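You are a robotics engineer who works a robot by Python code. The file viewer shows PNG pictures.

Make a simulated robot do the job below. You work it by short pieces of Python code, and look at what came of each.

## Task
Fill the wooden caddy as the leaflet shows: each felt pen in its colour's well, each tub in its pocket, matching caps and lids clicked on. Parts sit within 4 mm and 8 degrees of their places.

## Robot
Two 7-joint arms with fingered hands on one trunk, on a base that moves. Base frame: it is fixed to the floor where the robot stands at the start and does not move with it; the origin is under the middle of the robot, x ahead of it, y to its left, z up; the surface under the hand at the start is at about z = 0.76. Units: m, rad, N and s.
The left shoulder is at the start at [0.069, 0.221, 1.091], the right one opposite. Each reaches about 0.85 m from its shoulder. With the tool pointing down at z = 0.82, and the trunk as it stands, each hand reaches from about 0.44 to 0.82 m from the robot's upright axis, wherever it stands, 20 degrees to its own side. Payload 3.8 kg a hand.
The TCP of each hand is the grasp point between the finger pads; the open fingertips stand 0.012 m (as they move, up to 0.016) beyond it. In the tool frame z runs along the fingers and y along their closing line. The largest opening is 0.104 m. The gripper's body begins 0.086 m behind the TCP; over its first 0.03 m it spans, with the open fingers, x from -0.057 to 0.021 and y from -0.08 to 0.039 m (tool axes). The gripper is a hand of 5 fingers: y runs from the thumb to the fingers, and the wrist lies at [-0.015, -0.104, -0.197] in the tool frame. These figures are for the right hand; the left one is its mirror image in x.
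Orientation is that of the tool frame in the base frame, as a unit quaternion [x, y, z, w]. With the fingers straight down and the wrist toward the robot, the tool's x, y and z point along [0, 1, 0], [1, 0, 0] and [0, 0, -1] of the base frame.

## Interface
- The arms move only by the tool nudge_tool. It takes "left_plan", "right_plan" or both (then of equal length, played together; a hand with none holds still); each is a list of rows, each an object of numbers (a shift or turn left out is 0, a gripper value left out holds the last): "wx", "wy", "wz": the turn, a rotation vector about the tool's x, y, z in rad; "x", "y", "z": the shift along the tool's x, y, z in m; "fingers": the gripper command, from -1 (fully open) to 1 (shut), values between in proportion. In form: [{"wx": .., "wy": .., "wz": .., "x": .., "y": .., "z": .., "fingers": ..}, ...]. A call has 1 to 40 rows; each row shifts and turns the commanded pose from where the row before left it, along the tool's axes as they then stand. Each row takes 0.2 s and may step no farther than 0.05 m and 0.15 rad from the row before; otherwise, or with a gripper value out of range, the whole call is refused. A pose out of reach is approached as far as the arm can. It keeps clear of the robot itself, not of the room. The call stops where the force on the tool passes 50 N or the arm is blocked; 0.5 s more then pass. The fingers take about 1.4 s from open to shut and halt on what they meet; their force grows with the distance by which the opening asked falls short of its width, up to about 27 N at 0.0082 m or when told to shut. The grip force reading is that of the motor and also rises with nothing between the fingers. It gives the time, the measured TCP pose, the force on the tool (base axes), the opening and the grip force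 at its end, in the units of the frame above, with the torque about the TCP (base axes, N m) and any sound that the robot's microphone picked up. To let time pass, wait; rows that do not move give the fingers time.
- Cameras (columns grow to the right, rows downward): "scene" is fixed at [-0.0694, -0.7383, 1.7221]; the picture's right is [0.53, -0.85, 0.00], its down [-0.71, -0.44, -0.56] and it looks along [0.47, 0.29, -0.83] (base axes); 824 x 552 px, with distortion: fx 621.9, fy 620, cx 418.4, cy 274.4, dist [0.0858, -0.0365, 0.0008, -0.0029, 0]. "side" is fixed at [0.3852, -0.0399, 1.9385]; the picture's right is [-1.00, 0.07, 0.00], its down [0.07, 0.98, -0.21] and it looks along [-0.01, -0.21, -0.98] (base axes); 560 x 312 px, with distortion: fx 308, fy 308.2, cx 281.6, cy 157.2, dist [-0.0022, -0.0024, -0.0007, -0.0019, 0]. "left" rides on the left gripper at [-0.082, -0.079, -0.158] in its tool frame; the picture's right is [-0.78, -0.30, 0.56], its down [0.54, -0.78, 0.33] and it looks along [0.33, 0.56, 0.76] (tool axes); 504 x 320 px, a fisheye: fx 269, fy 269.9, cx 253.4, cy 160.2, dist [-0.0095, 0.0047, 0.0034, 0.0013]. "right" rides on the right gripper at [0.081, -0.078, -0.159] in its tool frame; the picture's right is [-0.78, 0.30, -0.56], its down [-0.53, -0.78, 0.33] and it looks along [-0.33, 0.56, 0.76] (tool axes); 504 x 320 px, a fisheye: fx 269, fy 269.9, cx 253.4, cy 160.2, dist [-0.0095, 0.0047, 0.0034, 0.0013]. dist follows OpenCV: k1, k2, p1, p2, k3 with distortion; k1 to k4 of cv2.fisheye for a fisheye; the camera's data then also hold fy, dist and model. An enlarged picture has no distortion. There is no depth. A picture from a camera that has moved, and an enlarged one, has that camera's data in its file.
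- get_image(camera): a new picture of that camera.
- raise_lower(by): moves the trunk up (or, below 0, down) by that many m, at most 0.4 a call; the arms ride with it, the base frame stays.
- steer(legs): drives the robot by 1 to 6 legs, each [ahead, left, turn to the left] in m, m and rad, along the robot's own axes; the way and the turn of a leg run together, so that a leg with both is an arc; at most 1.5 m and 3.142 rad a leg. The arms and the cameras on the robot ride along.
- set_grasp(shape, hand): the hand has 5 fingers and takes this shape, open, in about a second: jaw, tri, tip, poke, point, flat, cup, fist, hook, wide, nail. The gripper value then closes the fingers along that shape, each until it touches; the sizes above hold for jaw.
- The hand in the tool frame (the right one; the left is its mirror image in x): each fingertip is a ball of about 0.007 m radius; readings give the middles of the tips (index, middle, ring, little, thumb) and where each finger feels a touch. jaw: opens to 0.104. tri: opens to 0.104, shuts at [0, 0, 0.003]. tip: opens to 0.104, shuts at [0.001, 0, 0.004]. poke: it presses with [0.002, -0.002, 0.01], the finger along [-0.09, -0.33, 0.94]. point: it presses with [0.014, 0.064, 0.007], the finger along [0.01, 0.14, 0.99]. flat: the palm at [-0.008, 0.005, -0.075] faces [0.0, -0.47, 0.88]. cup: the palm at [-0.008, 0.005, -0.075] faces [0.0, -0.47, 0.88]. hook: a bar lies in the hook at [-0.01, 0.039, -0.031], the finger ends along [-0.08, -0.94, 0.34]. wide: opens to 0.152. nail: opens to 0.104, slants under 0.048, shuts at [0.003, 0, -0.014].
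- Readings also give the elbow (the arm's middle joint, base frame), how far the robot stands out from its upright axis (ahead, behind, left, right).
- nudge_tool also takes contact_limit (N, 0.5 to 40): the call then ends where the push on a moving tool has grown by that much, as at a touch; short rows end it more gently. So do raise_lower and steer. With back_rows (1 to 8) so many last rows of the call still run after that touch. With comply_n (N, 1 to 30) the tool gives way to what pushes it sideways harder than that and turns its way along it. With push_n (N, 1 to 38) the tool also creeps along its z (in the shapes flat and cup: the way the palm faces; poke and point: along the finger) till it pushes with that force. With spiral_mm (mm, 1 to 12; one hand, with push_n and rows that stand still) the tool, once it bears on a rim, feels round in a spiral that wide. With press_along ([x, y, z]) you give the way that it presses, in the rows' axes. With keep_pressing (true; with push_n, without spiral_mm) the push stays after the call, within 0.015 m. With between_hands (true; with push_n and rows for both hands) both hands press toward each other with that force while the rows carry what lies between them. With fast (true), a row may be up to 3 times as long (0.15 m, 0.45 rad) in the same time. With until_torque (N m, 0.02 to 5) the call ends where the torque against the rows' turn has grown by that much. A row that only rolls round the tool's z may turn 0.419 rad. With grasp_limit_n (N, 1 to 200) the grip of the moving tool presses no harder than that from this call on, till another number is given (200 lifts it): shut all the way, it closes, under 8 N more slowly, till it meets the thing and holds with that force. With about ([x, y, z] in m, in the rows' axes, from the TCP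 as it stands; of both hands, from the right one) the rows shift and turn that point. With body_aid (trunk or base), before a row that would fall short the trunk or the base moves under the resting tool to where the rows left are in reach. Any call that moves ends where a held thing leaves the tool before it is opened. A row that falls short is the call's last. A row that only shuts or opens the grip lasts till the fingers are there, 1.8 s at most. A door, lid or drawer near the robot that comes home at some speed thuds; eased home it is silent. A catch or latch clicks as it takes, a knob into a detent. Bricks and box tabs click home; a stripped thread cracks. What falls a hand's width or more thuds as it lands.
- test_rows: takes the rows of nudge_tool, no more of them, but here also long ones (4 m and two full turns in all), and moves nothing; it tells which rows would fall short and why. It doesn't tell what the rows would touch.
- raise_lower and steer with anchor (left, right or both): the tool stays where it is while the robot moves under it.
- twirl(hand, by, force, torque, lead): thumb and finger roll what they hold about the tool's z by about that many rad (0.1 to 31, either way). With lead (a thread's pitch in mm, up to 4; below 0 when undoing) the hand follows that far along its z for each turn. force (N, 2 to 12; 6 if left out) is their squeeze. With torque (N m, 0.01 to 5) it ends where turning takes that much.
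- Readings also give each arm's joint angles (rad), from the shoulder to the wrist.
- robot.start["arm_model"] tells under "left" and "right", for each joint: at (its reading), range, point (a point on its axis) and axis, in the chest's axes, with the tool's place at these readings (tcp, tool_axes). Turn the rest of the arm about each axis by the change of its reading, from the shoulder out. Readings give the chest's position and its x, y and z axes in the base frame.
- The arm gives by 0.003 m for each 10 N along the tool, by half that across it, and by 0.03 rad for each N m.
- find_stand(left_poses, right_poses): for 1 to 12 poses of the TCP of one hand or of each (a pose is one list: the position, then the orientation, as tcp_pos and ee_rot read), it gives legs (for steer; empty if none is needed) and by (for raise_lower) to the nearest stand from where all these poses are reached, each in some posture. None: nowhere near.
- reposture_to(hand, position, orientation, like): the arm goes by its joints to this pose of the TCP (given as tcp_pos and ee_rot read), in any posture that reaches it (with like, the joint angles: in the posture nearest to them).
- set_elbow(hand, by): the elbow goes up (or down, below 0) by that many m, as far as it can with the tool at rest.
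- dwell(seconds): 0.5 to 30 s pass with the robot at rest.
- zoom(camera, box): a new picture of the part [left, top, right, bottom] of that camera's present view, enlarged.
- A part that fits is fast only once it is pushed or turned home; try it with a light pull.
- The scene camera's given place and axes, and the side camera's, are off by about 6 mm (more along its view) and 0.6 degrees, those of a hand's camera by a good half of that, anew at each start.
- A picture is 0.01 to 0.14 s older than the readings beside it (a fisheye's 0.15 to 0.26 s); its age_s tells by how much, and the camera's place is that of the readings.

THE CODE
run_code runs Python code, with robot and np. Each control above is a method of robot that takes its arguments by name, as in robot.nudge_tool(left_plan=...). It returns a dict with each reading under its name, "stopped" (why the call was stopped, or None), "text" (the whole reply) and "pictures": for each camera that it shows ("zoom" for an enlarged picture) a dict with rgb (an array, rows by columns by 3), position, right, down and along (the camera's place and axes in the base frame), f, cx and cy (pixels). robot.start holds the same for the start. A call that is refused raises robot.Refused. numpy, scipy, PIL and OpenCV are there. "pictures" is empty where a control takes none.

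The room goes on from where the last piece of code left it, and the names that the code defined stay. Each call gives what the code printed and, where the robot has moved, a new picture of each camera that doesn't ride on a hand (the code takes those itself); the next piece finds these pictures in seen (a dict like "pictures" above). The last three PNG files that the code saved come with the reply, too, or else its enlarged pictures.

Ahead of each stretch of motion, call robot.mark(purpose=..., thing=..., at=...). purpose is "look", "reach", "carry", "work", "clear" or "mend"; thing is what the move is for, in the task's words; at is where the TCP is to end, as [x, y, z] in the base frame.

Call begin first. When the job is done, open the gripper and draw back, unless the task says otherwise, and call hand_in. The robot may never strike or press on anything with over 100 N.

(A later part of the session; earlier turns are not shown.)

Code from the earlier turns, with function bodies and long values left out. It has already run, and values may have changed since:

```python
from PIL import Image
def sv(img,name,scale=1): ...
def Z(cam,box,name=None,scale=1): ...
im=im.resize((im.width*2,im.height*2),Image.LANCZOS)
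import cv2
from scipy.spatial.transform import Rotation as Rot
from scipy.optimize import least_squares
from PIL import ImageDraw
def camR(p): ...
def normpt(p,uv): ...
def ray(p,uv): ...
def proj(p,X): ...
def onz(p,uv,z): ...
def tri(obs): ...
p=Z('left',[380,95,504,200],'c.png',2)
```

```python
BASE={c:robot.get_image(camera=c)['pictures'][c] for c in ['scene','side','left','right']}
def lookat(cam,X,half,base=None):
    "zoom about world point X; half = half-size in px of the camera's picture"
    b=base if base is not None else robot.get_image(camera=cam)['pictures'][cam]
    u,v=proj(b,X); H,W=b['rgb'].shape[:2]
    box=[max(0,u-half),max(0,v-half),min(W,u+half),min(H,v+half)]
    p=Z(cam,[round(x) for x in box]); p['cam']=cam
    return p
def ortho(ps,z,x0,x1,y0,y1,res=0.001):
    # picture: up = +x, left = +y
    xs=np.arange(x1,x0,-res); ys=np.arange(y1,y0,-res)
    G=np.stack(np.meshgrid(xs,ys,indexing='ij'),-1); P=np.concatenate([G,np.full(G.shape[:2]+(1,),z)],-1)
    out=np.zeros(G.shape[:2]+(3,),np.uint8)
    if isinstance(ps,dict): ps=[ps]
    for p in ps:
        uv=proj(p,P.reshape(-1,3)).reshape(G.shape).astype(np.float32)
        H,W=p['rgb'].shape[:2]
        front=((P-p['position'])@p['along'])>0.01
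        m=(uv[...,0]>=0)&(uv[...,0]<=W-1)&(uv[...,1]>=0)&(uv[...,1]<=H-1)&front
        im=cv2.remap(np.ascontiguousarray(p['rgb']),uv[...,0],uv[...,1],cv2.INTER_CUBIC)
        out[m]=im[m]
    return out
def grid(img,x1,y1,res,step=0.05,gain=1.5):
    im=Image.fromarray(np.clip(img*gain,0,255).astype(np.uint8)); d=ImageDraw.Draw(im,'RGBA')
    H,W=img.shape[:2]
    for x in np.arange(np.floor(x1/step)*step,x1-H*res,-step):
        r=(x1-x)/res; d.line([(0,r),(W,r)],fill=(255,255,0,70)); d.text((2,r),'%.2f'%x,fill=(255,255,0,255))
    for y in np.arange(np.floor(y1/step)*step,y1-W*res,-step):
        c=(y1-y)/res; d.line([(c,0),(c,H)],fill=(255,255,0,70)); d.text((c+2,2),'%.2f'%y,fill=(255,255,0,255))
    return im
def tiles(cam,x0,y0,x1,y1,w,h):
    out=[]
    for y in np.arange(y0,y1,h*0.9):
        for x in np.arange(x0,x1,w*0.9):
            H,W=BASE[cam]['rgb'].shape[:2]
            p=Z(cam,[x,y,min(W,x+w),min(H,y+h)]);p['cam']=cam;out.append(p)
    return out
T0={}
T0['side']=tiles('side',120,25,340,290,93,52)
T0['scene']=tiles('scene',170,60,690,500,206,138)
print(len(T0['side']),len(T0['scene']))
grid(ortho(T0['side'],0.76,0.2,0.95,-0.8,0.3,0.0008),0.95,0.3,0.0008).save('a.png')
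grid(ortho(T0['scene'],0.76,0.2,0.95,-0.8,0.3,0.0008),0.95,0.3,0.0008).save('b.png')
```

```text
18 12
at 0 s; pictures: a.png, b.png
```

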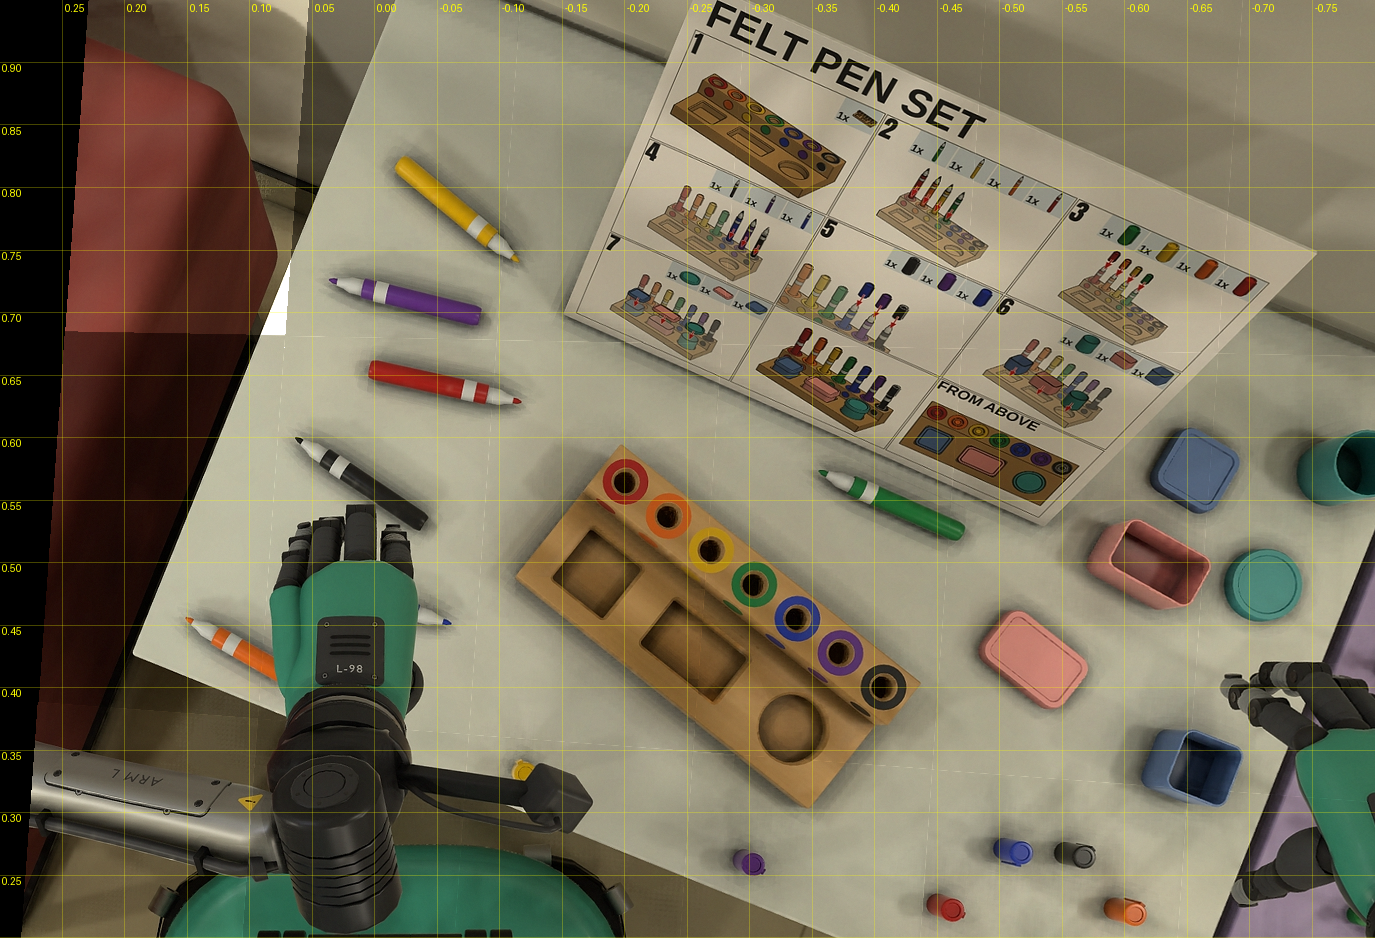

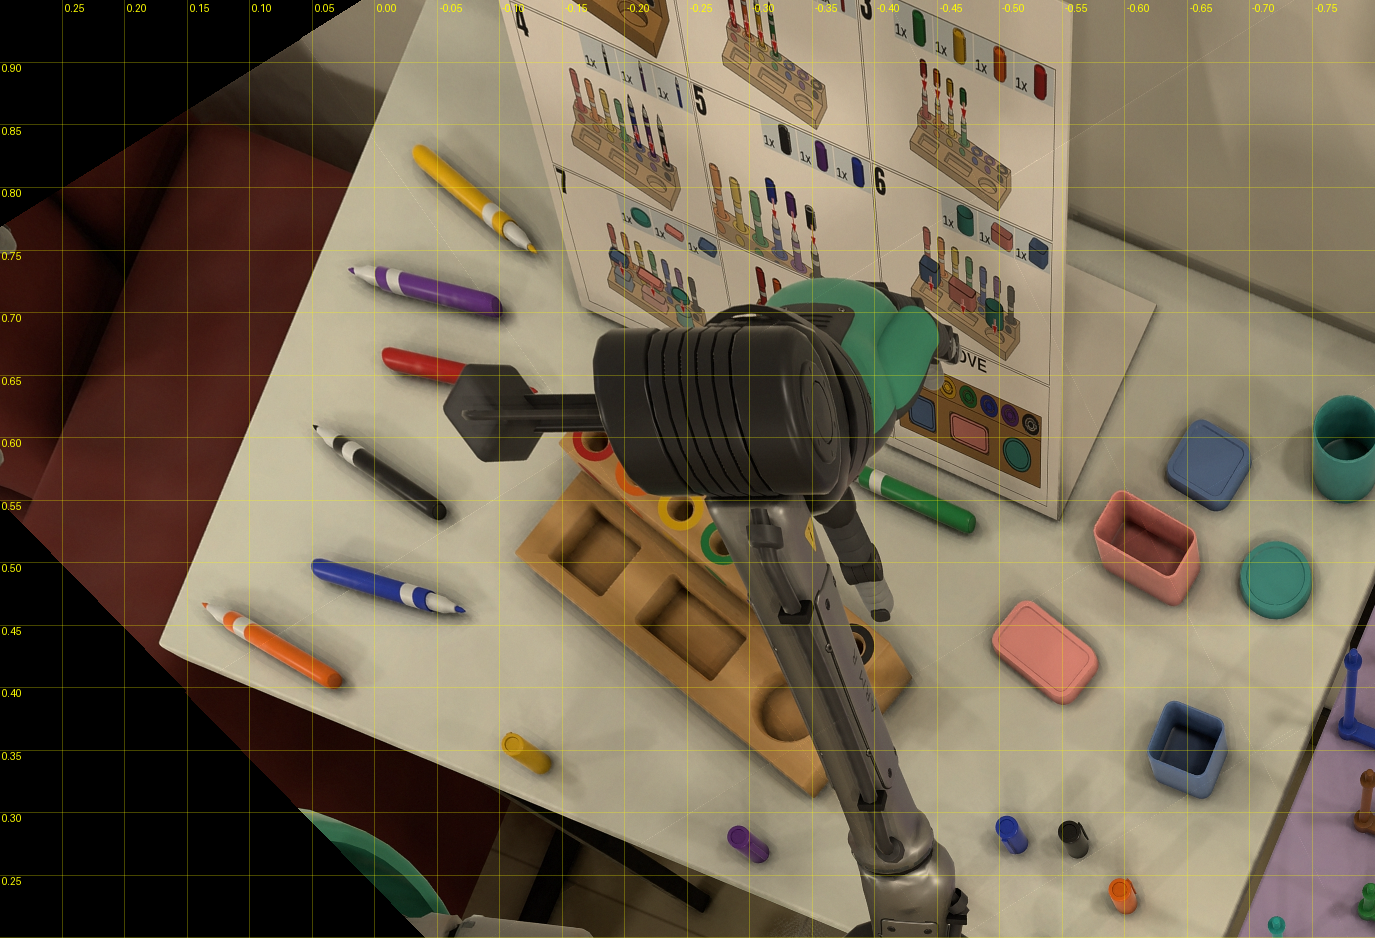

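```python
T0['left']=tiles('left',260,0,500,300,90,90)
T0['right']=tiles('right',0,0,320,320,90,90)
print(len(T0['left']),len(T0['right']))
grid(ortho(T0['left'],0.76,0.2,0.95,-0.6,0.3,0.0008),0.95,0.3,0.0008).save('a.png')
grid(ortho(T0['right'],0.76,0.1,0.85,-0.85,0.1,0.0008),0.85,0.1,0.0008).save('b.png')
```

```text
12 16
at 0 s; pictures: a.png, b.png
```

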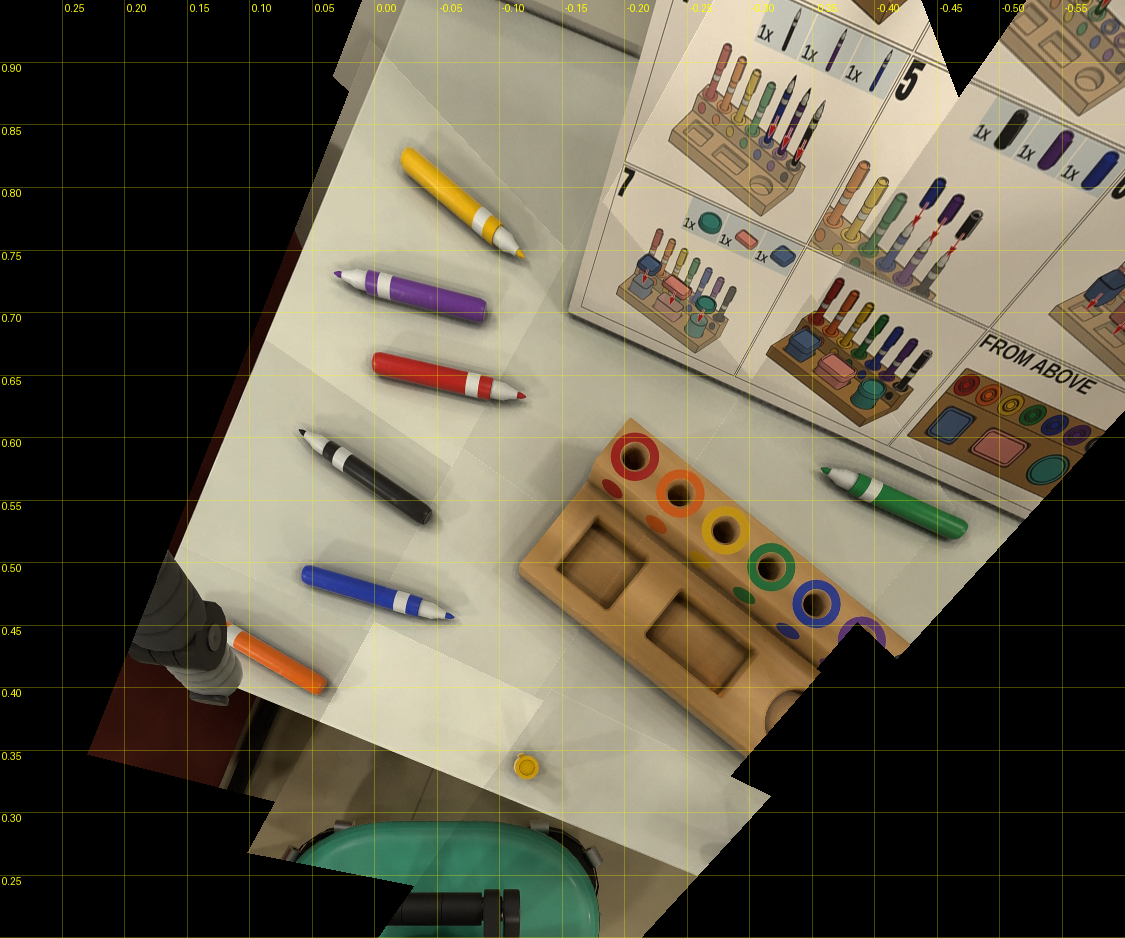

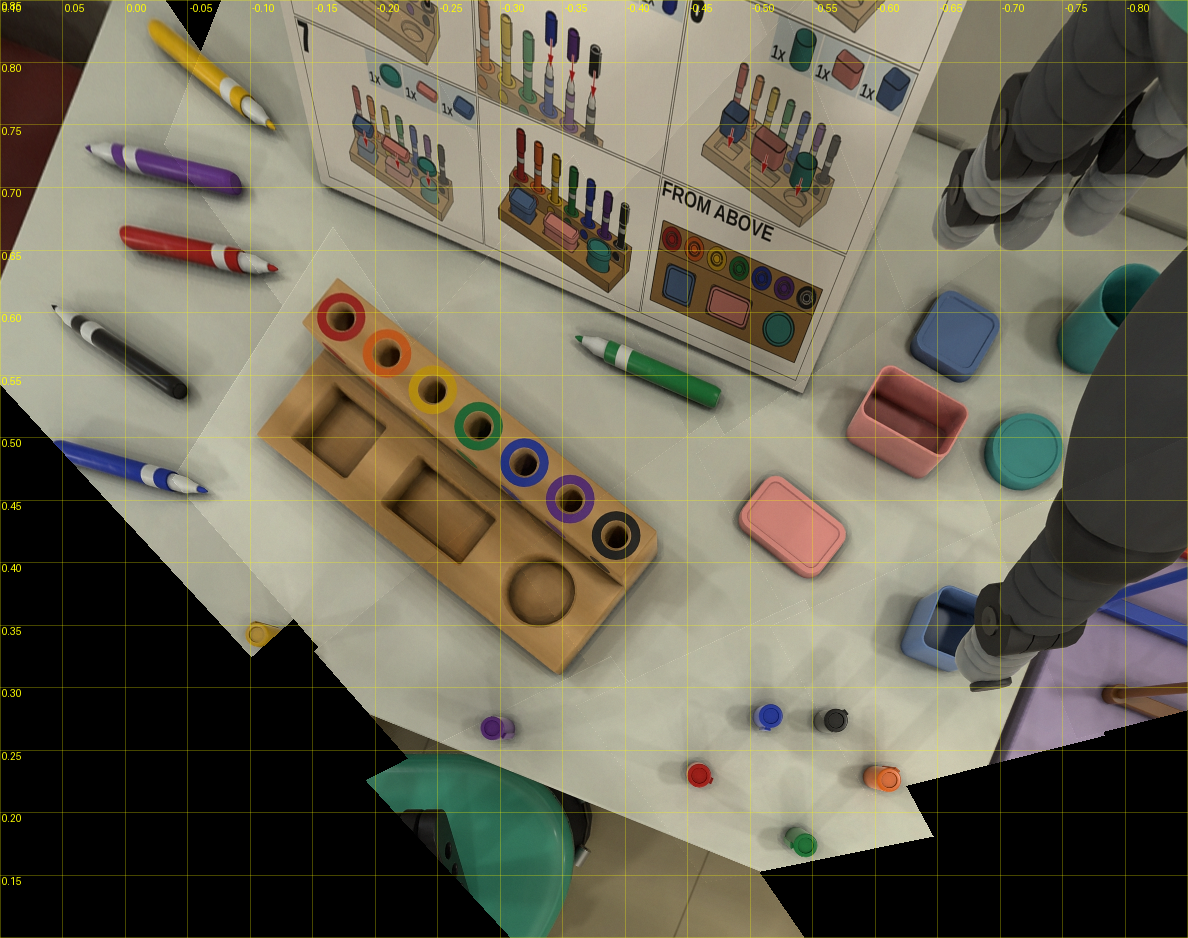

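```python
CORR={c:np.zeros(6) for c in ['scene','side','left','right']}
def cor(p,d=None):
    d=CORR[p['cam']] if d is None else d
    R=camR(p); q=dict(p); q['position']=p['position']+R@d[:3]; R2=R@Rot.from_rotvec(d[3:]).as_matrix()
    q['right'],q['down'],q['along']=R2.T
    return q
def best(ps,X):
    bb=None;bs=-1
    for p in ps:
        if (np.asarray(X)-p['position'])@p['along']<0.02: continue
        u,v=proj(cor(p),X);H,W=p['rgb'].shape[:2]
        s=min(u,v,W-u,H-v)
        if s>bs: bs=s;bb=p
    return bb
def patch(p,X,size,res=0.0001,e1=(0,-1,0),e2=(-1,0,0)):
    "p corrected picture. e1 = picture right, e2 = picture down"
    n=int(round(size/res)); t=(np.arange(n)-(n-1)/2)*res
    P=np.asarray(X)+t[None,:,None]*np.asarray(e1,float)+t[:,None,None]*np.asarray(e2,float)
    uv=proj(p,P.reshape(-1,3)).reshape(n,n,2).astype(np.float32)
    im=cv2.remap(np.ascontiguousarray(p['rgb']),uv[...,0],uv[...,1],cv2.INTER_CUBIC)
    return im,P
def sheet(ims,name,cols=4,gain=1.4,labels=None):
    h=max(i.shape[0] for i in ims);w=max(i.shape[1] for i in ims)
    rows=(len(ims)+cols-1)//cols
    S=np.zeros((rows*h,cols*w,3),np.uint8)
    for k,i in enumerate(ims): S[k//cols*h:k//cols*h+i.shape[0],k%cols*w:k%cols*w+i.shape[1]]=np.clip(i*float(gain),0,255)
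    im=Image.fromarray(S)
    if labels:
        d=ImageDraw.Draw(im)
        for k,l in enumerate(labels): d.text((k%cols*w+3,k//cols*h+3),str(l),fill=(255,255,0))
    im.save(name)
COLS=['red','orange','yellow','green','blue','purple','black']
def g(px,py,x1,y1,res=0.0008): return np.array([x1-py*res,y1-px*res,0.76])
def rayobs(cam,P):
    p=best(T0[cam],P); return p,proj(p,P)
for nm,a,b,c in [('red',(625,482),(635,456),(341,317)),('green',(753,584),(771,567),(478,426)),('blue',(796,618),(816,603),(524,462))]:
    print(nm,tri([rayobs('side',g(*a,0.95,0.3)),rayobs('left',g(*b,0.95,0.3)),rayobs('right',g(*c,0.85,0.1))]))
print('nib',tri([rayobs('side',g(824,473,0.95,0.3)),rayobs('left',g(826,470,0.95,0.3)),rayobs('right',g(580,340,0.85,0.1))]))
print('nib',tri([rayobs('side',g(517,401,0.95,0.3)),rayobs('left',g(521,396,0.95,0.3)),rayobs('right',g(273,268,0.85,0.1))]))
print('corner',tri([rayobs('side',g(565,314,0.95,0.3)),rayobs('left',g(569,312,0.95,0.3)),rayobs('right',g(320,183,0.85,0.1))]))
print('corner',tri([rayobs('side',g(1044,525,0.95,0.3)),rayobs('scene',g(1058,519,0.95,0.3)),rayobs('right',g(803,391,0.85,0.1))]))
```

```text
red (array([ 0.5602, -0.1962,  0.8094]), [0.004342210586162381, 0.0007886036907714875, 0.003599089950160662])
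green (array([ 0.4818, -0.2945,  0.8083]), [0.004046942452069604, 0.00026475707618658407, 0.003977631085303187])
blue (array([ 0.4559, -0.3275,  0.8076]), [0.004102498685398587, 1.8078457553807047e-05, 0.004118355070005545])
nib (array([ 0.5742, -0.3615,  0.7602]), [0.003434700417314664, 0.0007275266217121138, 0.004047970783062387])
nib (array([ 0.6325, -0.1164,  0.7601]), [0.004254625652096283, 0.0007126514732393914, 0.0035714936835876576])
corner (array([ 0.7008, -0.1546,  0.76  ]), [0.0031619937679486843, 0.0007153581013310869, 0.0028853304450663433])
corner (array([ 0.5356, -0.5422,  0.7554]), [0.006742431272040592, 0.0038159053980775723, 0.0036163797316859266])
at 0 s; pictures: none, as the robot has not moved
```

```python
from scipy.ndimage import map_coordinates, gaussian_filter, label as cclabel
def circfit(im,c0,r0,dr,minfrac=0.5,sign=0):
    "fit a circle edge in a patch by the strongest colour gradient along rays; px units"
    f=gaussian_filter(im.astype(float),(1.5,1.5,0)); c=np.array(c0,float); r=r0
    for it,w in enumerate([dr,dr*0.6,dr*0.4]):
        th=np.linspace(0,2*np.pi,120,endpoint=False); rs=np.arange(r-w,r+w,0.25)
        xx=c[0]+np.cos(th)[:,None]*rs; yy=c[1]+np.sin(th)[:,None]*rs
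        pr=np.stack([map_coordinates(f[...,k],[yy,xx],order=1,mode='nearest') for k in range(3)],-1)
        gr=np.linalg.norm(np.gradient(pr,axis=1),axis=-1)
        if sign: gr=np.clip(sign*np.gradient(pr.sum(-1),axis=1),0,None)
        k=gr.argmax(1); pts=np.c_[xx[np.arange(120),k],yy[np.arange(120),k]]
        s=least_squares(lambda q:np.linalg.norm(pts-q[:2],axis=1)-q[2],[*c,r],loss='cauchy',f_scale=1.0)
        c,r=s.x[:2],s.x[2]; e=np.abs(s.fun)
    return c,r,(e<2.0).mean()
def findcircle(p0,X,r,search=0.01,res=0.0001,dr=0.002,sign=0):
    p=cor(p0); size=2*(r+search+0.003)
    im,P=patch(p,X,size,res); n=im.shape[0]
    f=gaussian_filter(im.astype(float),(2,2,0))
    gx=np.gradient(f,axis=1);gy=np.gradient(f,axis=0)
    th=np.linspace(0,2*np.pi,60,endpoint=False); rp=r/res; s=int(search/res)
    offs=np.arange(-s,s+1,3); sc=np.zeros((len(offs),len(offs),3)); m=n//2
    for t in th:
        iy=(m+offs+int(round(rp*np.sin(t))))[:,None]; ix=(m+offs+int(round(rp*np.cos(t))))[None,:]
        sc+=gx[iy,ix]*np.cos(t)+gy[iy,ix]*np.sin(t)
    sc=np.linalg.norm(sc,axis=-1) if not sign else sign*sc.sum(-1)
    i,j=np.unravel_index(sc.argmax(),sc.shape)
    c,rr,q=circfit(im,(m+offs[j],m+offs[i]),rp,dr/res,sign=sign)
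    Xc=np.array([map_coordinates(P[...,k],[[c[1]],[c[0]]],order=1)[0] for k in range(3)])
    im=im.copy(); cv2.circle(im,(int(round(c[0]*16)),int(round(c[1]*16))),int(round(rr*16)),(255,255,255),1,cv2.LINE_AA,4)
    return Xc,rr*res,q,proj(p,Xc),im
OBS=[] # (landmark, picture, uv, sigma angle)
LM={}
r0=np.array([0.5602,-0.1962,0.808]); dr_=np.array([-0.0261,-0.0328,0])
ims=[];labs=[]
def light(p): return {k:v for k,v in p.items() if k!='rgb'}
for i,cn in enumerate(COLS):
    LM['well_'+cn]=r0+i*dr_
    for cam in ['side','left','right','scene']:
        X=LM['well_'+cn]; p=best(T0[cam],X)
        if p is None: continue
        Xc,rr,q,uv,im=findcircle(p,X+(np.array([0.005,-0.012,0]) if cam=='scene' else 0),0.0172,0.009)
        print(cn,cam,Xc,round(rr,5),round(q,2))
        ims.append(cv2.resize(im,(200,200),interpolation=cv2.INTER_AREA));labs.append(cn+cam+'%.2f'%q)
        if q>0.8: OBS.append(('well_'+cn,light(p),uv,1))
sheet(ims,'a.png',7,labels=labs)
```

```text
red side [ 0.5576 -0.1935  0.808 ] 0.01746 1.0
red left [ 0.5614 -0.1966  0.808 ] 0.01739 1.0
red right [ 0.5643 -0.1977  0.808 ] 0.01747 1.0
red scene [ 0.5661 -0.2039  0.808 ] 0.01713 0.54
orange side [ 0.5313 -0.2266  0.808 ] 0.01748 0.99
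orange left [ 0.5349 -0.2293  0.808 ] 0.0174 1.0
orange right [ 0.5381 -0.2307  0.808 ] 0.01751 0.99
orange scene [ 0.5398 -0.2363  0.808 ] 0.0172 0.53
yellow side [ 0.5051 -0.2592  0.808 ] 0.0175 0.94
yellow left [ 0.5085 -0.2621  0.808 ] 0.01739 0.97
yellow right [ 0.5118 -0.2637  0.808 ] 0.01752 0.98
yellow scene [ 0.5062 -0.2708  0.808 ] 0.01723 0.25
green side [ 0.4788 -0.2924  0.808 ] 0.01746 1.0
green left [ 0.482  -0.2947  0.808 ] 0.01735 1.0
green right [ 0.4855 -0.2968  0.808 ] 0.01752 1.0
green scene [ 0.4873 -0.3012  0.808 ] 0.01725 0.63
blue side [ 0.4525 -0.3254  0.808 ] 0.01747 1.0
blue left [ 0.4555 -0.3273  0.808 ] 0.01734 1.0
blue right [ 0.4592 -0.3299  0.808 ] 0.01753 1.0
blue scene [ 0.4507 -0.3362  0.808 ] 0.017 0.29
purple side [ 0.4262 -0.3585  0.808 ] 0.01749 1.0
purple right [ 0.4328 -0.363   0.808 ] 0.01755 1.0
purple scene [ 0.4267 -0.3647  0.808 ] 0.01691 0.31
black side [ 0.3999 -0.3915  0.808 ] 0.01749 1.0
black right [ 0.4065 -0.3962  0.808 ] 0.01757 1.0
black scene [ 0.4083 -0.3985  0.808 ] 0.0173 0.61
at 0 s; pictures: a.png
```

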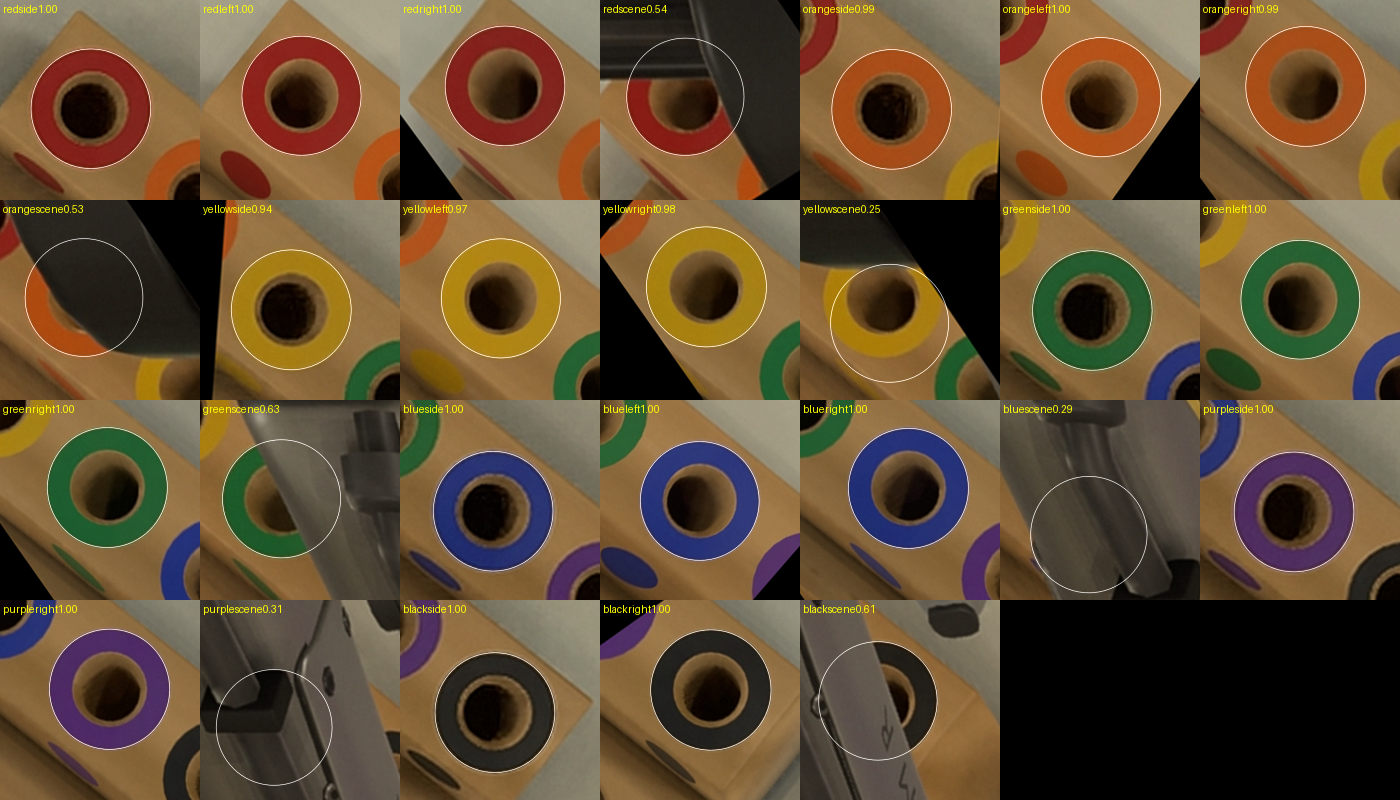

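```python
for cn in ['red','orange','green','black']:
    X=LM['well_'+cn]; p=best(T0['scene'],X)
    Xc,rr,q,uv,im=findcircle(p,X+np.array([0.005,-0.012,0]),0.0172,0.009); OBS.append(('well_'+cn,light(p),uv,2))
OFF={'side':(0.95,0.3),'scene':(0.95,0.3),'left':(0.95,0.3),'right':(0.85,0.1)}
nibs={'yellow':{'side':(515,258),'scene':(531,249),'left':(519,254),'right':(270,125)},
'purple':{'side':(334,281),'scene':(352,270),'left':(338,274),'right':(89,149)},
'red':{'side':(517,401),'left':(521,396),'right':(273,268)},
'black':{'side':(299,440),'scene':(316,428),'left':(302,433),'right':(55,307)},
'blue':{'side':(447,622),'scene':(460,609),'left':(449,616),'right':(202,490)},
'orange':{'side':(190,621),'scene':(206,605)},
'green':{'side':(824,473),'left':(826,470),'right':(580,340)}}
ims=[];labs=[]
for cn,d in nibs.items():
    for cam,px in d.items():
        X=g(*px,*OFF[cam]); p=best(T0[cam],X)
        im,P=patch(cor(p),X,0.02)
        f=im.astype(float); 
        if cn=='black': s=(f.sum(-1)<np.median(f.sum(-1))*0.4)
        else:
            ch=f/f.sum(-1,keepdims=True).clip(1); dd=np.linalg.norm(ch-np.median(ch.reshape(-1,3),0),axis=-1); s=dd>0.5*np.percentile(dd[70:130,70:130],90)
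        lb,n=cclabel(s); cnt=[((lb==k)[70:130,70:130]).sum() for k in range(1,n+1)]; m=lb==1+int(np.argmax(cnt))
        Xc=P[m].mean(0); OBS.append(('nib_'+cn,light(p),proj(cor(p),Xc),4)); LM['nib_'+cn]=Xc
        im=im.copy(); cs,_=cv2.findContours(m.astype(np.uint8),cv2.RETR_EXTERNAL,cv2.CHAIN_APPROX_NONE); cv2.drawContours(im,cs,-1,(255,255,255),1)
        ims.append(im);labs.append(cn+cam)
sheet(ims,'a.png',7,labels=labs)
caps={'yellow':{'scene':(513,744),'left':(527,768),'right':(257,634)},
'purple':{'side':(752,863),'scene':(739,837),'right':(492,728)},
'red':{'side':(951,908),'right':(699,775)},
'blue':{'side':(1020,852),'scene':(1007,827),'right':(770,716)},
'black':{'side':(1082,855),'scene':(1071,832),'right':(835,720)},
'orange':{'side':(1134,912),'scene':(1120,890),'right':(889,779)}}
ims=[];labs=[]
for cn,d in caps.items():
    X,e=tri([rayobs(c,g(*px,*OFF[c])) for c,px in d.items()]); print(cn,X,e)
    LM['cap_'+cn]=X
    for cam,px in d.items():
        p,uv=rayobs(cam,g(*px,*OFF[cam])); Xg=onz(p,uv,0.795)
        im,P=patch(p,Xg,0.05,0.0002); ims.append(im); labs.append(cn+cam)
sheet(ims,'b.png',6,gain=1.8,labels=labs)
```

```text
yellow [ 0.3397 -0.1231  0.7851] [0.005539718608924408, 0.004224035632080335, 0.001356115133805241]
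purple [ 0.267  -0.2997  0.7841] [0.0059437265046748435, 0.005418839764229095, 0.0006102703068372709]
red [ 0.2278 -0.458   0.7698] [0.002919732482626681, 0.0029197324826267727]
blue [ 0.2753 -0.5099  0.7857] [0.005947956445217425, 0.004052243528489058, 0.0020185802896190526]
black [ 0.2724 -0.5594  0.7838] [0.0057700125059750714, 0.003754386117969826, 0.0021712888983813315]
orange [ 0.2274 -0.5988  0.7866] [0.0052187036247569474, 0.0024665970863536548, 0.002940648813160257]
at 0 s; pictures: a.png, b.png
```

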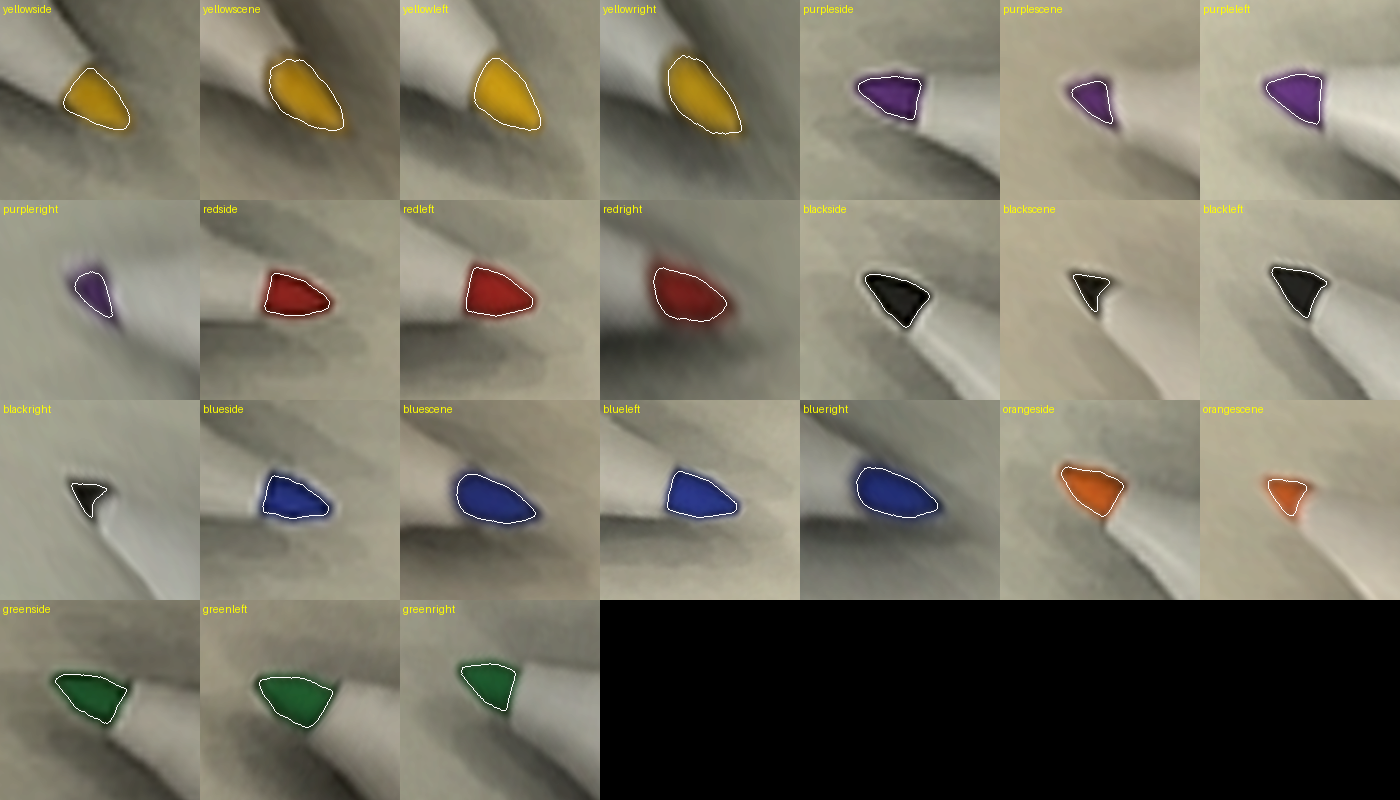

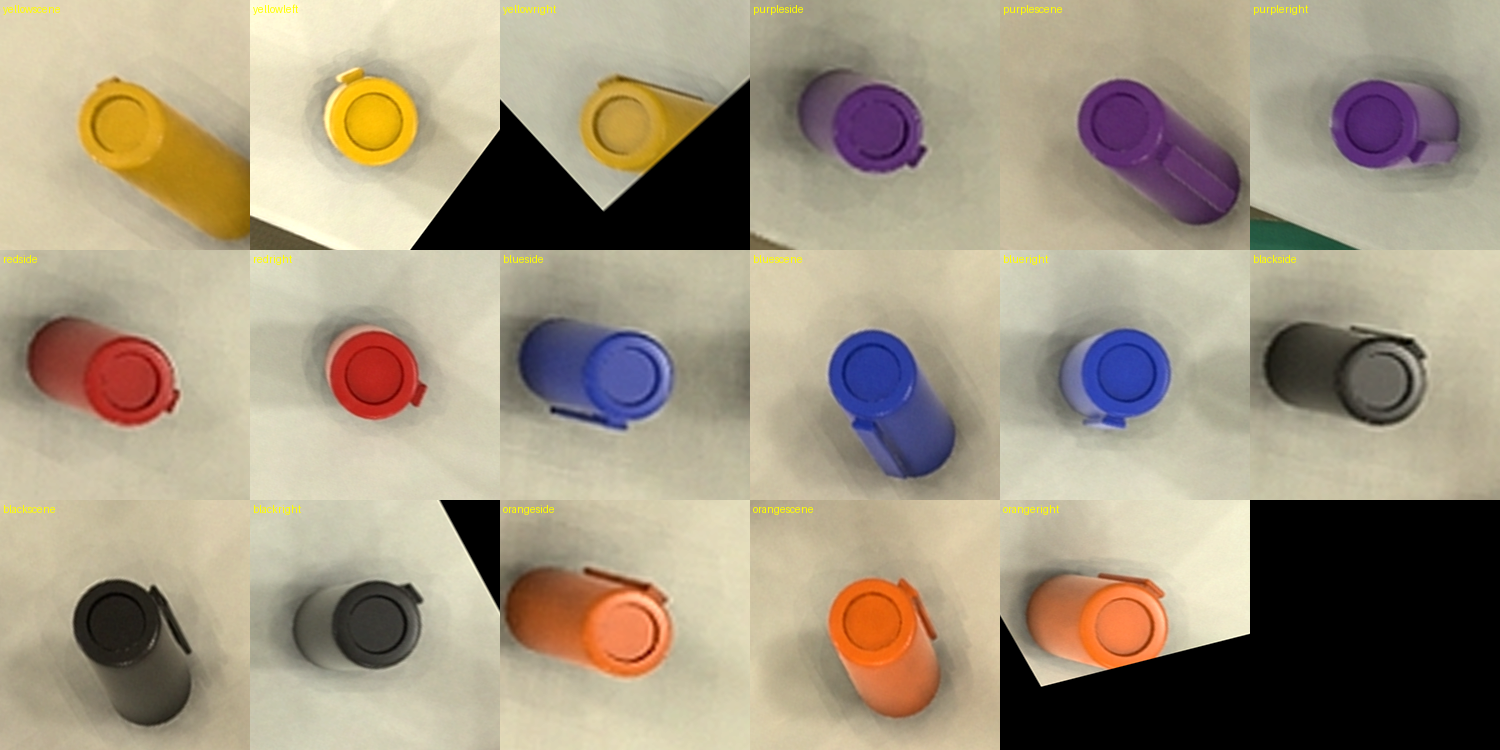

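```python
man={'yellow':{'scene':(121,124),'left':(123,121),'right':(123,125)},'purple':{'side':(127,127),'scene':(120,122),'right':(125,123)},
'red':{'side':(128,131),'right':(124,125)},'blue':{'side':(128,126),'scene':(122,123),'right':(125,123)},
'black':{'side':(131,131),'scene':(117,122),'right':(126,124)},'orange':{'side':(127,131),'scene':(122,122),'right':(124,126)}}
for cn,d in caps.items():
    for cam,px in d.items():
        p,uv=rayobs(cam,g(*px,*OFF[cam])); Xg=onz(p,uv,0.795); m=man[cn][cam]
        X=Xg+0.0002*np.array([-(m[1]-124.5),-(m[0]-124.5),0])
        OBS.append(('cap_'+cn,light(p),proj(p,X),2))
# leaflet plane
TL,e=tri([(BASE['scene'],(444,19)),(BASE['side'],(184,55))]) 
print(TL,e)
TR,e=tri([(BASE['scene'],(598,153)),(BASE['side'],(184,55)),(BASE['right'],(320,77))]); print(TR,e)
TL,e=tri([(BASE['scene'],(444,19)),(BASE['side'],(129,175))]); print(TL,e)
BL=np.array([0.7008,-0.1546,0.757]);BR=np.array([0.5356,-0.5422,0.757])
e1=(BR-BL)/np.linalg.norm(BR-BL); up=(TL+TR-BL-BR)/2; up-=e1*(up@e1); Hh=np.linalg.norm(up); up/=Hh; print(Hh,up,np.linalg.norm(BR-BL))
ims=[]
def mosaic(ps,X,size,res,e1=(0,-1,0),e2=(-1,0,0)):
    out=None
    for p in ps:
        q=cor(p); im,P=patch(q,X,size,res,e1,e2); uv=proj(q,P.reshape(-1,3)).reshape(P.shape[:2]+(2,));H,W=p['rgb'].shape[:2]
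        m=(uv[...,0]>1)&(uv[...,0]<W-2)&(uv[...,1]>1)&(uv[...,1]<H-2)&(((P-q['position'])@q['along'])>0.01)
        if out is None: out=np.zeros_like(im)
        out[m]=im[m]
    return out,P
T0['scene']+=tiles('scene',380,0,600,100,206,138)
C=(BL+BR)/2+up*Hh/2
sheet([mosaic(T0[c],C,0.46,0.0007,e1,-up)[0] for c in T0],'a.png',2)
```

```text
[ 0.5599 -0.4154  1.2703] [0.03470168014956936, 0.03470168014956932]
[ 0.67   -0.6005  1.0185] [0.004806654103001057, 0.00484774033164078, 0.004346231753312837]
[ 0.8457 -0.2171  1.0057] [0.006635300243104498, 0.006635300243104348]
0.29701494501266457 [ 0.4712 -0.2008  0.8589] 0.4213369198159592
at 0 s; pictures: a.png
```

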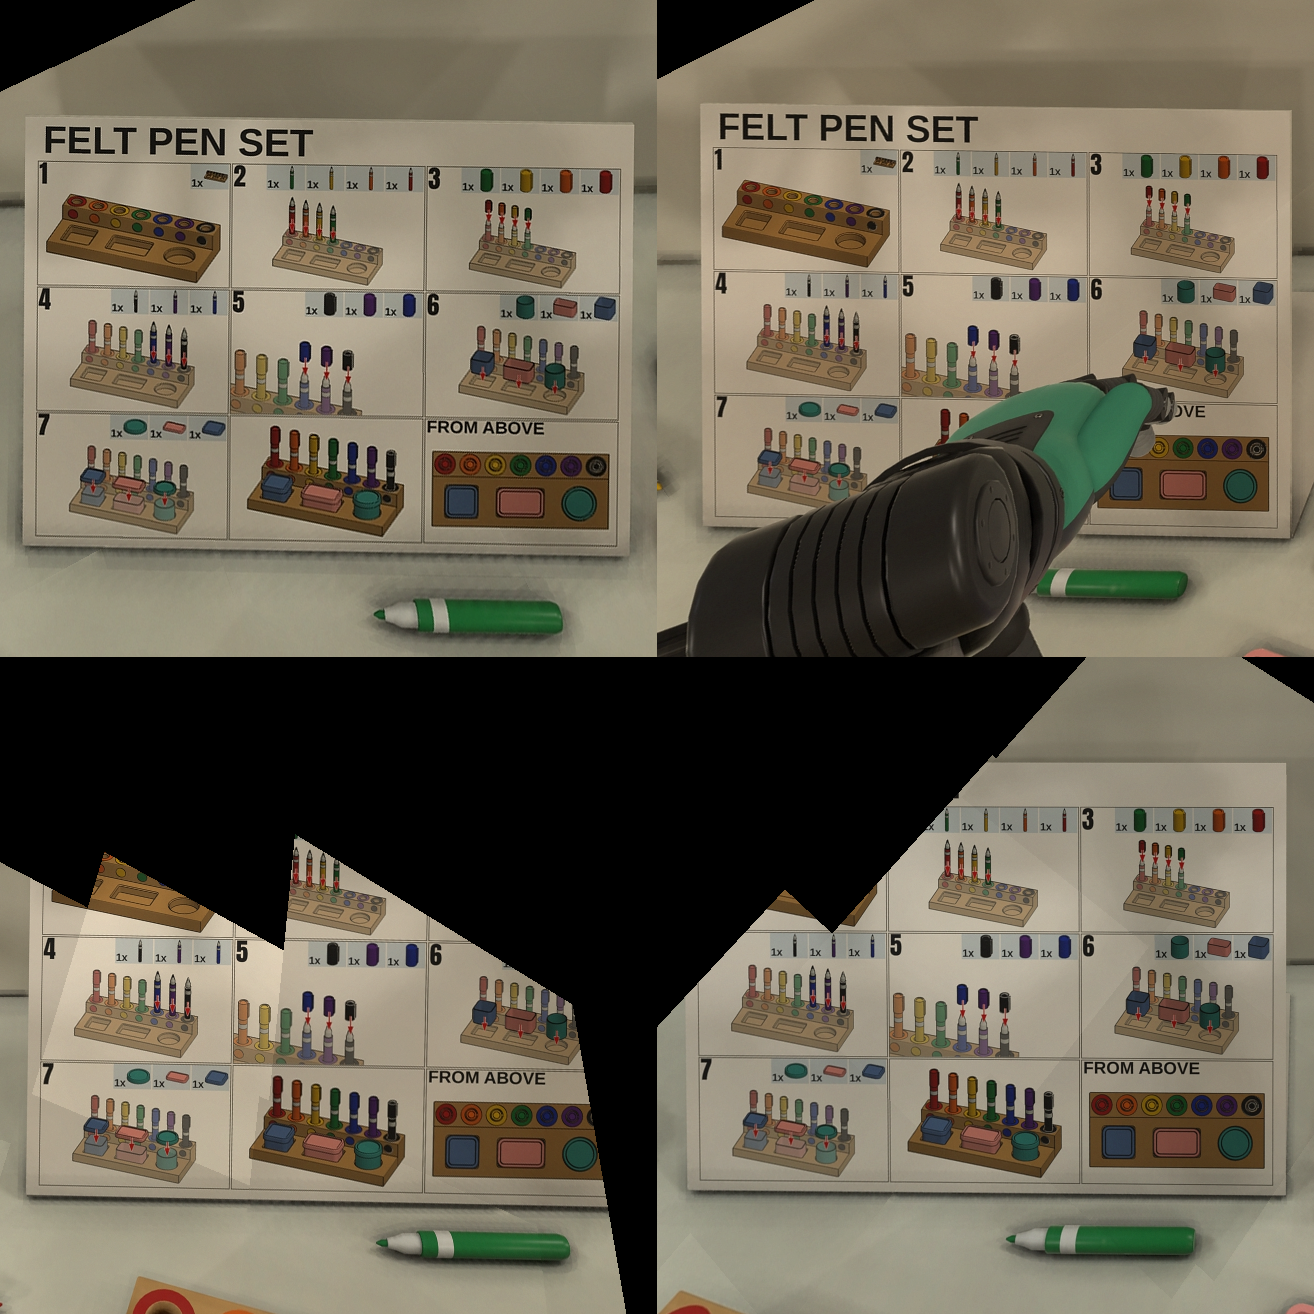

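```python
def gray(im): return cv2.cvtColor(im,cv2.COLOR_RGB2GRAY).astype(np.float32)
def match(T,S):
    r=cv2.matchTemplate(S,T,cv2.TM_CCOEFF_NORMED); i,j=np.unravel_index(r.argmax(),r.shape)
    if not(0<i<r.shape[0]-1 and 0<j<r.shape[1]-1): return None,0
    di=0.5*(r[i-1,j]-r[i+1,j])/(r[i-1,j]-2*r[i,j]+r[i+1,j]); dj=0.5*(r[i,j-1]-r[i,j+1])/(r[i,j-1]-2*r[i,j]+r[i,j+1])
    return np.array([j+dj-(r.shape[1]-1)/2,i+di-(r.shape[0]-1)/2]),r[i,j]
LEAF={}
for k,(u,v) in enumerate([(70,145),(280,142),(100,225),(190,250),(312,225),(510,235),(580,182),(490,182),(160,345),(100,365),(325,355),(345,305),(530,360),(570,308),(135,480),(170,428),(290,470),(375,490),(480,432),(470,480),(575,485),(45,425),(436,178),(238,300)]):
    X=C+e1*(u-328)*0.0007-up*(v-328)*0.0007
    pr=best(T0['side'],X); Tm=gray(mosaic(T0['side'],X,0.03,0.0003,e1,-up)[0]); Tm=gaussian_filter(Tm,1.0)
    nm='leaf%d'%k; LM[nm]=X; LEAF[nm]=Tm; OBS.append((nm,light(pr),proj(cor(pr),X),1.5)); s=''
    for cam in ['scene','left','right']:
        S=gaussian_filter(gray(mosaic(T0[cam],X,0.069,0.0003,e1,-up)[0]),1.0); d,q=match(Tm,S)
        if q>0.8:
            X2=X+e1*d[0]*0.0003-up*d[1]*0.0003; p=best(T0[cam],X2); OBS.append((nm,light(p),proj(cor(p),X2),1.5)); s+=' %s %.2f %s'%(cam,q,np.round(d*0.3,1))
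    print(nm,s)
def pose(r,h): return np.array(r[h+'_tcp_pos'],float),Rot.from_quat(r[h+'_ee_rot']).as_matrix()
ims=[]
for h in ['left','right']:
    P0,R0=pose(robot.start,h)
    for k in [0,1,4]:
        X=P0+R0@np.array(robot.start[h+'_fingertips'][k]); p=lookat(h,X,30,BASE[h]); im=p['rgb'].copy()
        uv=proj(p,X); d=ray(p,uv); a=np.cross(d,[0,0,1]);a/=np.linalg.norm(a);b=np.cross(d,a)
        c=proj(p,X+0.007*(np.cos(np.linspace(0,6.3,40))[:,None]*a+np.sin(np.linspace(0,6.3,40))[:,None]*b))
        cv2.polylines(im,[c.astype(np.int32)],True,(255,0,0),1); ims.append(im)
sheet(ims,'a.png',3)
```

```text
leaf0  scene 0.97 [11.6 -9.4]
Traceback (most recent call last):
  File "code12", line 15, in <module>
    X2=X+e1*d[0]*0.0003-up*d[1]*0.0003; p=best(T0[cam],X2); OBS.append((nm,light(p),proj(cor(p),X2),1.5)); s+=' %s %.2f %s'%(cam,q,np.round(d*0.3,1))
                                                                           ~~~~~^^^
  File "code9", line 35, in light
    def light(p): return {k:v for k,v in p.items() if k!='rgb'}
                                         ^^^^^^^
AttributeError: 'NoneType' object has no attribute 'items'
at 0 s; pictures: none, as the robot has not moved
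```

```python
OBS=[o for o in OBS if not o[0].startswith('leaf')]
for k,(u,v) in enumerate([(70,145),(280,142),(100,225),(190,250),(312,225),(510,235),(580,182),(490,182),(160,345),(100,365),(325,355),(345,305),(530,360),(570,308),(135,480),(170,428),(290,470),(375,490),(480,432),(470,480),(575,485),(45,425),(436,178),(238,300)]):
    X=C+e1*(u-328)*0.0007-up*(v-328)*0.0007
    pr=best(T0['side'],X); Tm=gray(mosaic(T0['side'],X,0.03,0.0003,e1,-up)[0]); Tm=gaussian_filter(Tm,1.0)
    nm='leaf%d'%k; LM[nm]=X; LEAF[nm]=Tm; OBS.append((nm,light(pr),proj(cor(pr),X),1.5)); s=''
    for cam in ['scene','left','right']:
        if best(T0[cam],X) is None: continue
        S=gaussian_filter(gray(mosaic(T0[cam],X,0.069,0.0003,e1,-up)[0]),1.0); d,q=match(Tm,S)
        if q>0.8:
            X2=X+e1*d[0]*0.0003-up*d[1]*0.0003; p=best(T0[cam],X2)
            if p is None: continue
            OBS.append((nm,light(p),proj(cor(p),X2),1.5)); s+=' %s %.2f %s'%(cam,q,np.round(d*0.3,1))
    print(nm,s)
def pose(r,h): return np.array(r[h+'_tcp_pos'],float),Rot.from_quat(r[h+'_ee_rot']).as_matrix()
def drawball(im,p,X,r=0.007,col=(255,0,0)):
    uv=proj(p,X); d=ray(p,uv); a=np.cross(d,[0.1,0.2,1]);a/=np.linalg.norm(a);b=np.cross(d,a)
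    c=proj(p,X+r*(np.cos(np.linspace(0,6.3,40))[:,None]*a+np.sin(np.linspace(0,6.3,40))[:,None]*b))
    cv2.polylines(im,[(c*16).astype(np.int32)],True,col,1,cv2.LINE_AA,4)
ims=[];TIPP={}
for h in ['left','right']:
    P0,R0=pose(robot.start,h)
    for k in [0,1,4]:
        X=P0+R0@np.array(robot.start[h+'_fingertips'][k]); p=lookat(h,X,35,BASE[h]); im=p['rgb'].copy(); TIPP[h,k]=(p,X)
        drawball(im,p,X); ims.append(im)
sheet(ims,'a.png',3)
```

```text
leaf0  scene 0.97 [11.6 -9.4]
leaf1  scene 0.97 [ 6.5 -9.5]
leaf2  scene 0.93 [ 11.5 -10.2]
leaf3  scene 0.97 [  9.2 -10.6]
leaf4  scene 0.95 [  6.3 -10.2] left 0.90 [ 2.5 -4.9] right 0.98 [ -1.2 -10.3]
leaf5  scene 0.94 [  2.  -10.2] right 0.98 [ -2.4 -11.9]
leaf6  scene 0.98 [ 0.3 -9.8] right 0.99 [ -3.  -12.7]
leaf7  scene 0.98 [ 2.2 -9.8] right 0.99 [ -2.6 -11.9]
leaf8  scene 0.96 [ 11.1 -11.4] left 0.99 [ 2.7 -5.2] right 0.98 [ 1.5 -9.1]
leaf9  scene 0.89 [ 12.7 -11.6] left 0.97 [ 2.9 -5.2] right 0.96 [ 2.3 -8.7]
leaf10  scene 0.98 [  7.2 -11.3] left 0.99 [ 1.8 -4.9] right 0.99 [  0.  -10.2]
leaf11  scene 0.97 [  6.3 -10.8] left 0.99 [ 2. -5.] right 0.99 [ -0.6 -10.4]
leaf12  scene 0.97 [  2.7 -11.3] left 0.93 [ 1.3 -4.8] right 0.99 [ -1.5 -11.9]
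leaf13  scene 0.96 [  1.5 -10.8] right 0.98 [ -2.  -12.3]
leaf14  scene 0.94 [ 12.6 -12.8] left 0.97 [ 2.  -5.2] right 0.96 [ 3.2 -9.2]
leaf15  scene 0.95 [ 11.7 -12.1] left 0.98 [ 2.1 -5.2] right 0.98 [ 2.4 -9.3]
leaf16  left 0.99 [ 1.4 -5.1] right 0.98 [  1.3 -10.3]
leaf17  left 0.99 [ 1.  -4.9] right 0.98 [  0.7 -10.9]
leaf18  left 0.98 [ 1.  -4.8] right 0.98 [ -0.6 -11.6]
leaf19  left 0.97 [ 0.7 -4.8] right 0.96 [ -0.2 -11.5]
leaf20  scene 0.93 [  2.8 -12.1] right 0.97 [ -0.8 -12.2]
leaf21  scene 0.98 [ 14.7 -12.3] left 0.96 [ 2.9 -5.4] right 0.98 [ 3.8 -8.6]
leaf22  scene 0.98 [ 3.3 -9.8] right 0.99 [ -2.4 -11.5]
leaf23  scene 0.96 [  8.9 -10.9] right 0.99 [ 0.3 -9.7]
at 0 s; pictures: a.png
```

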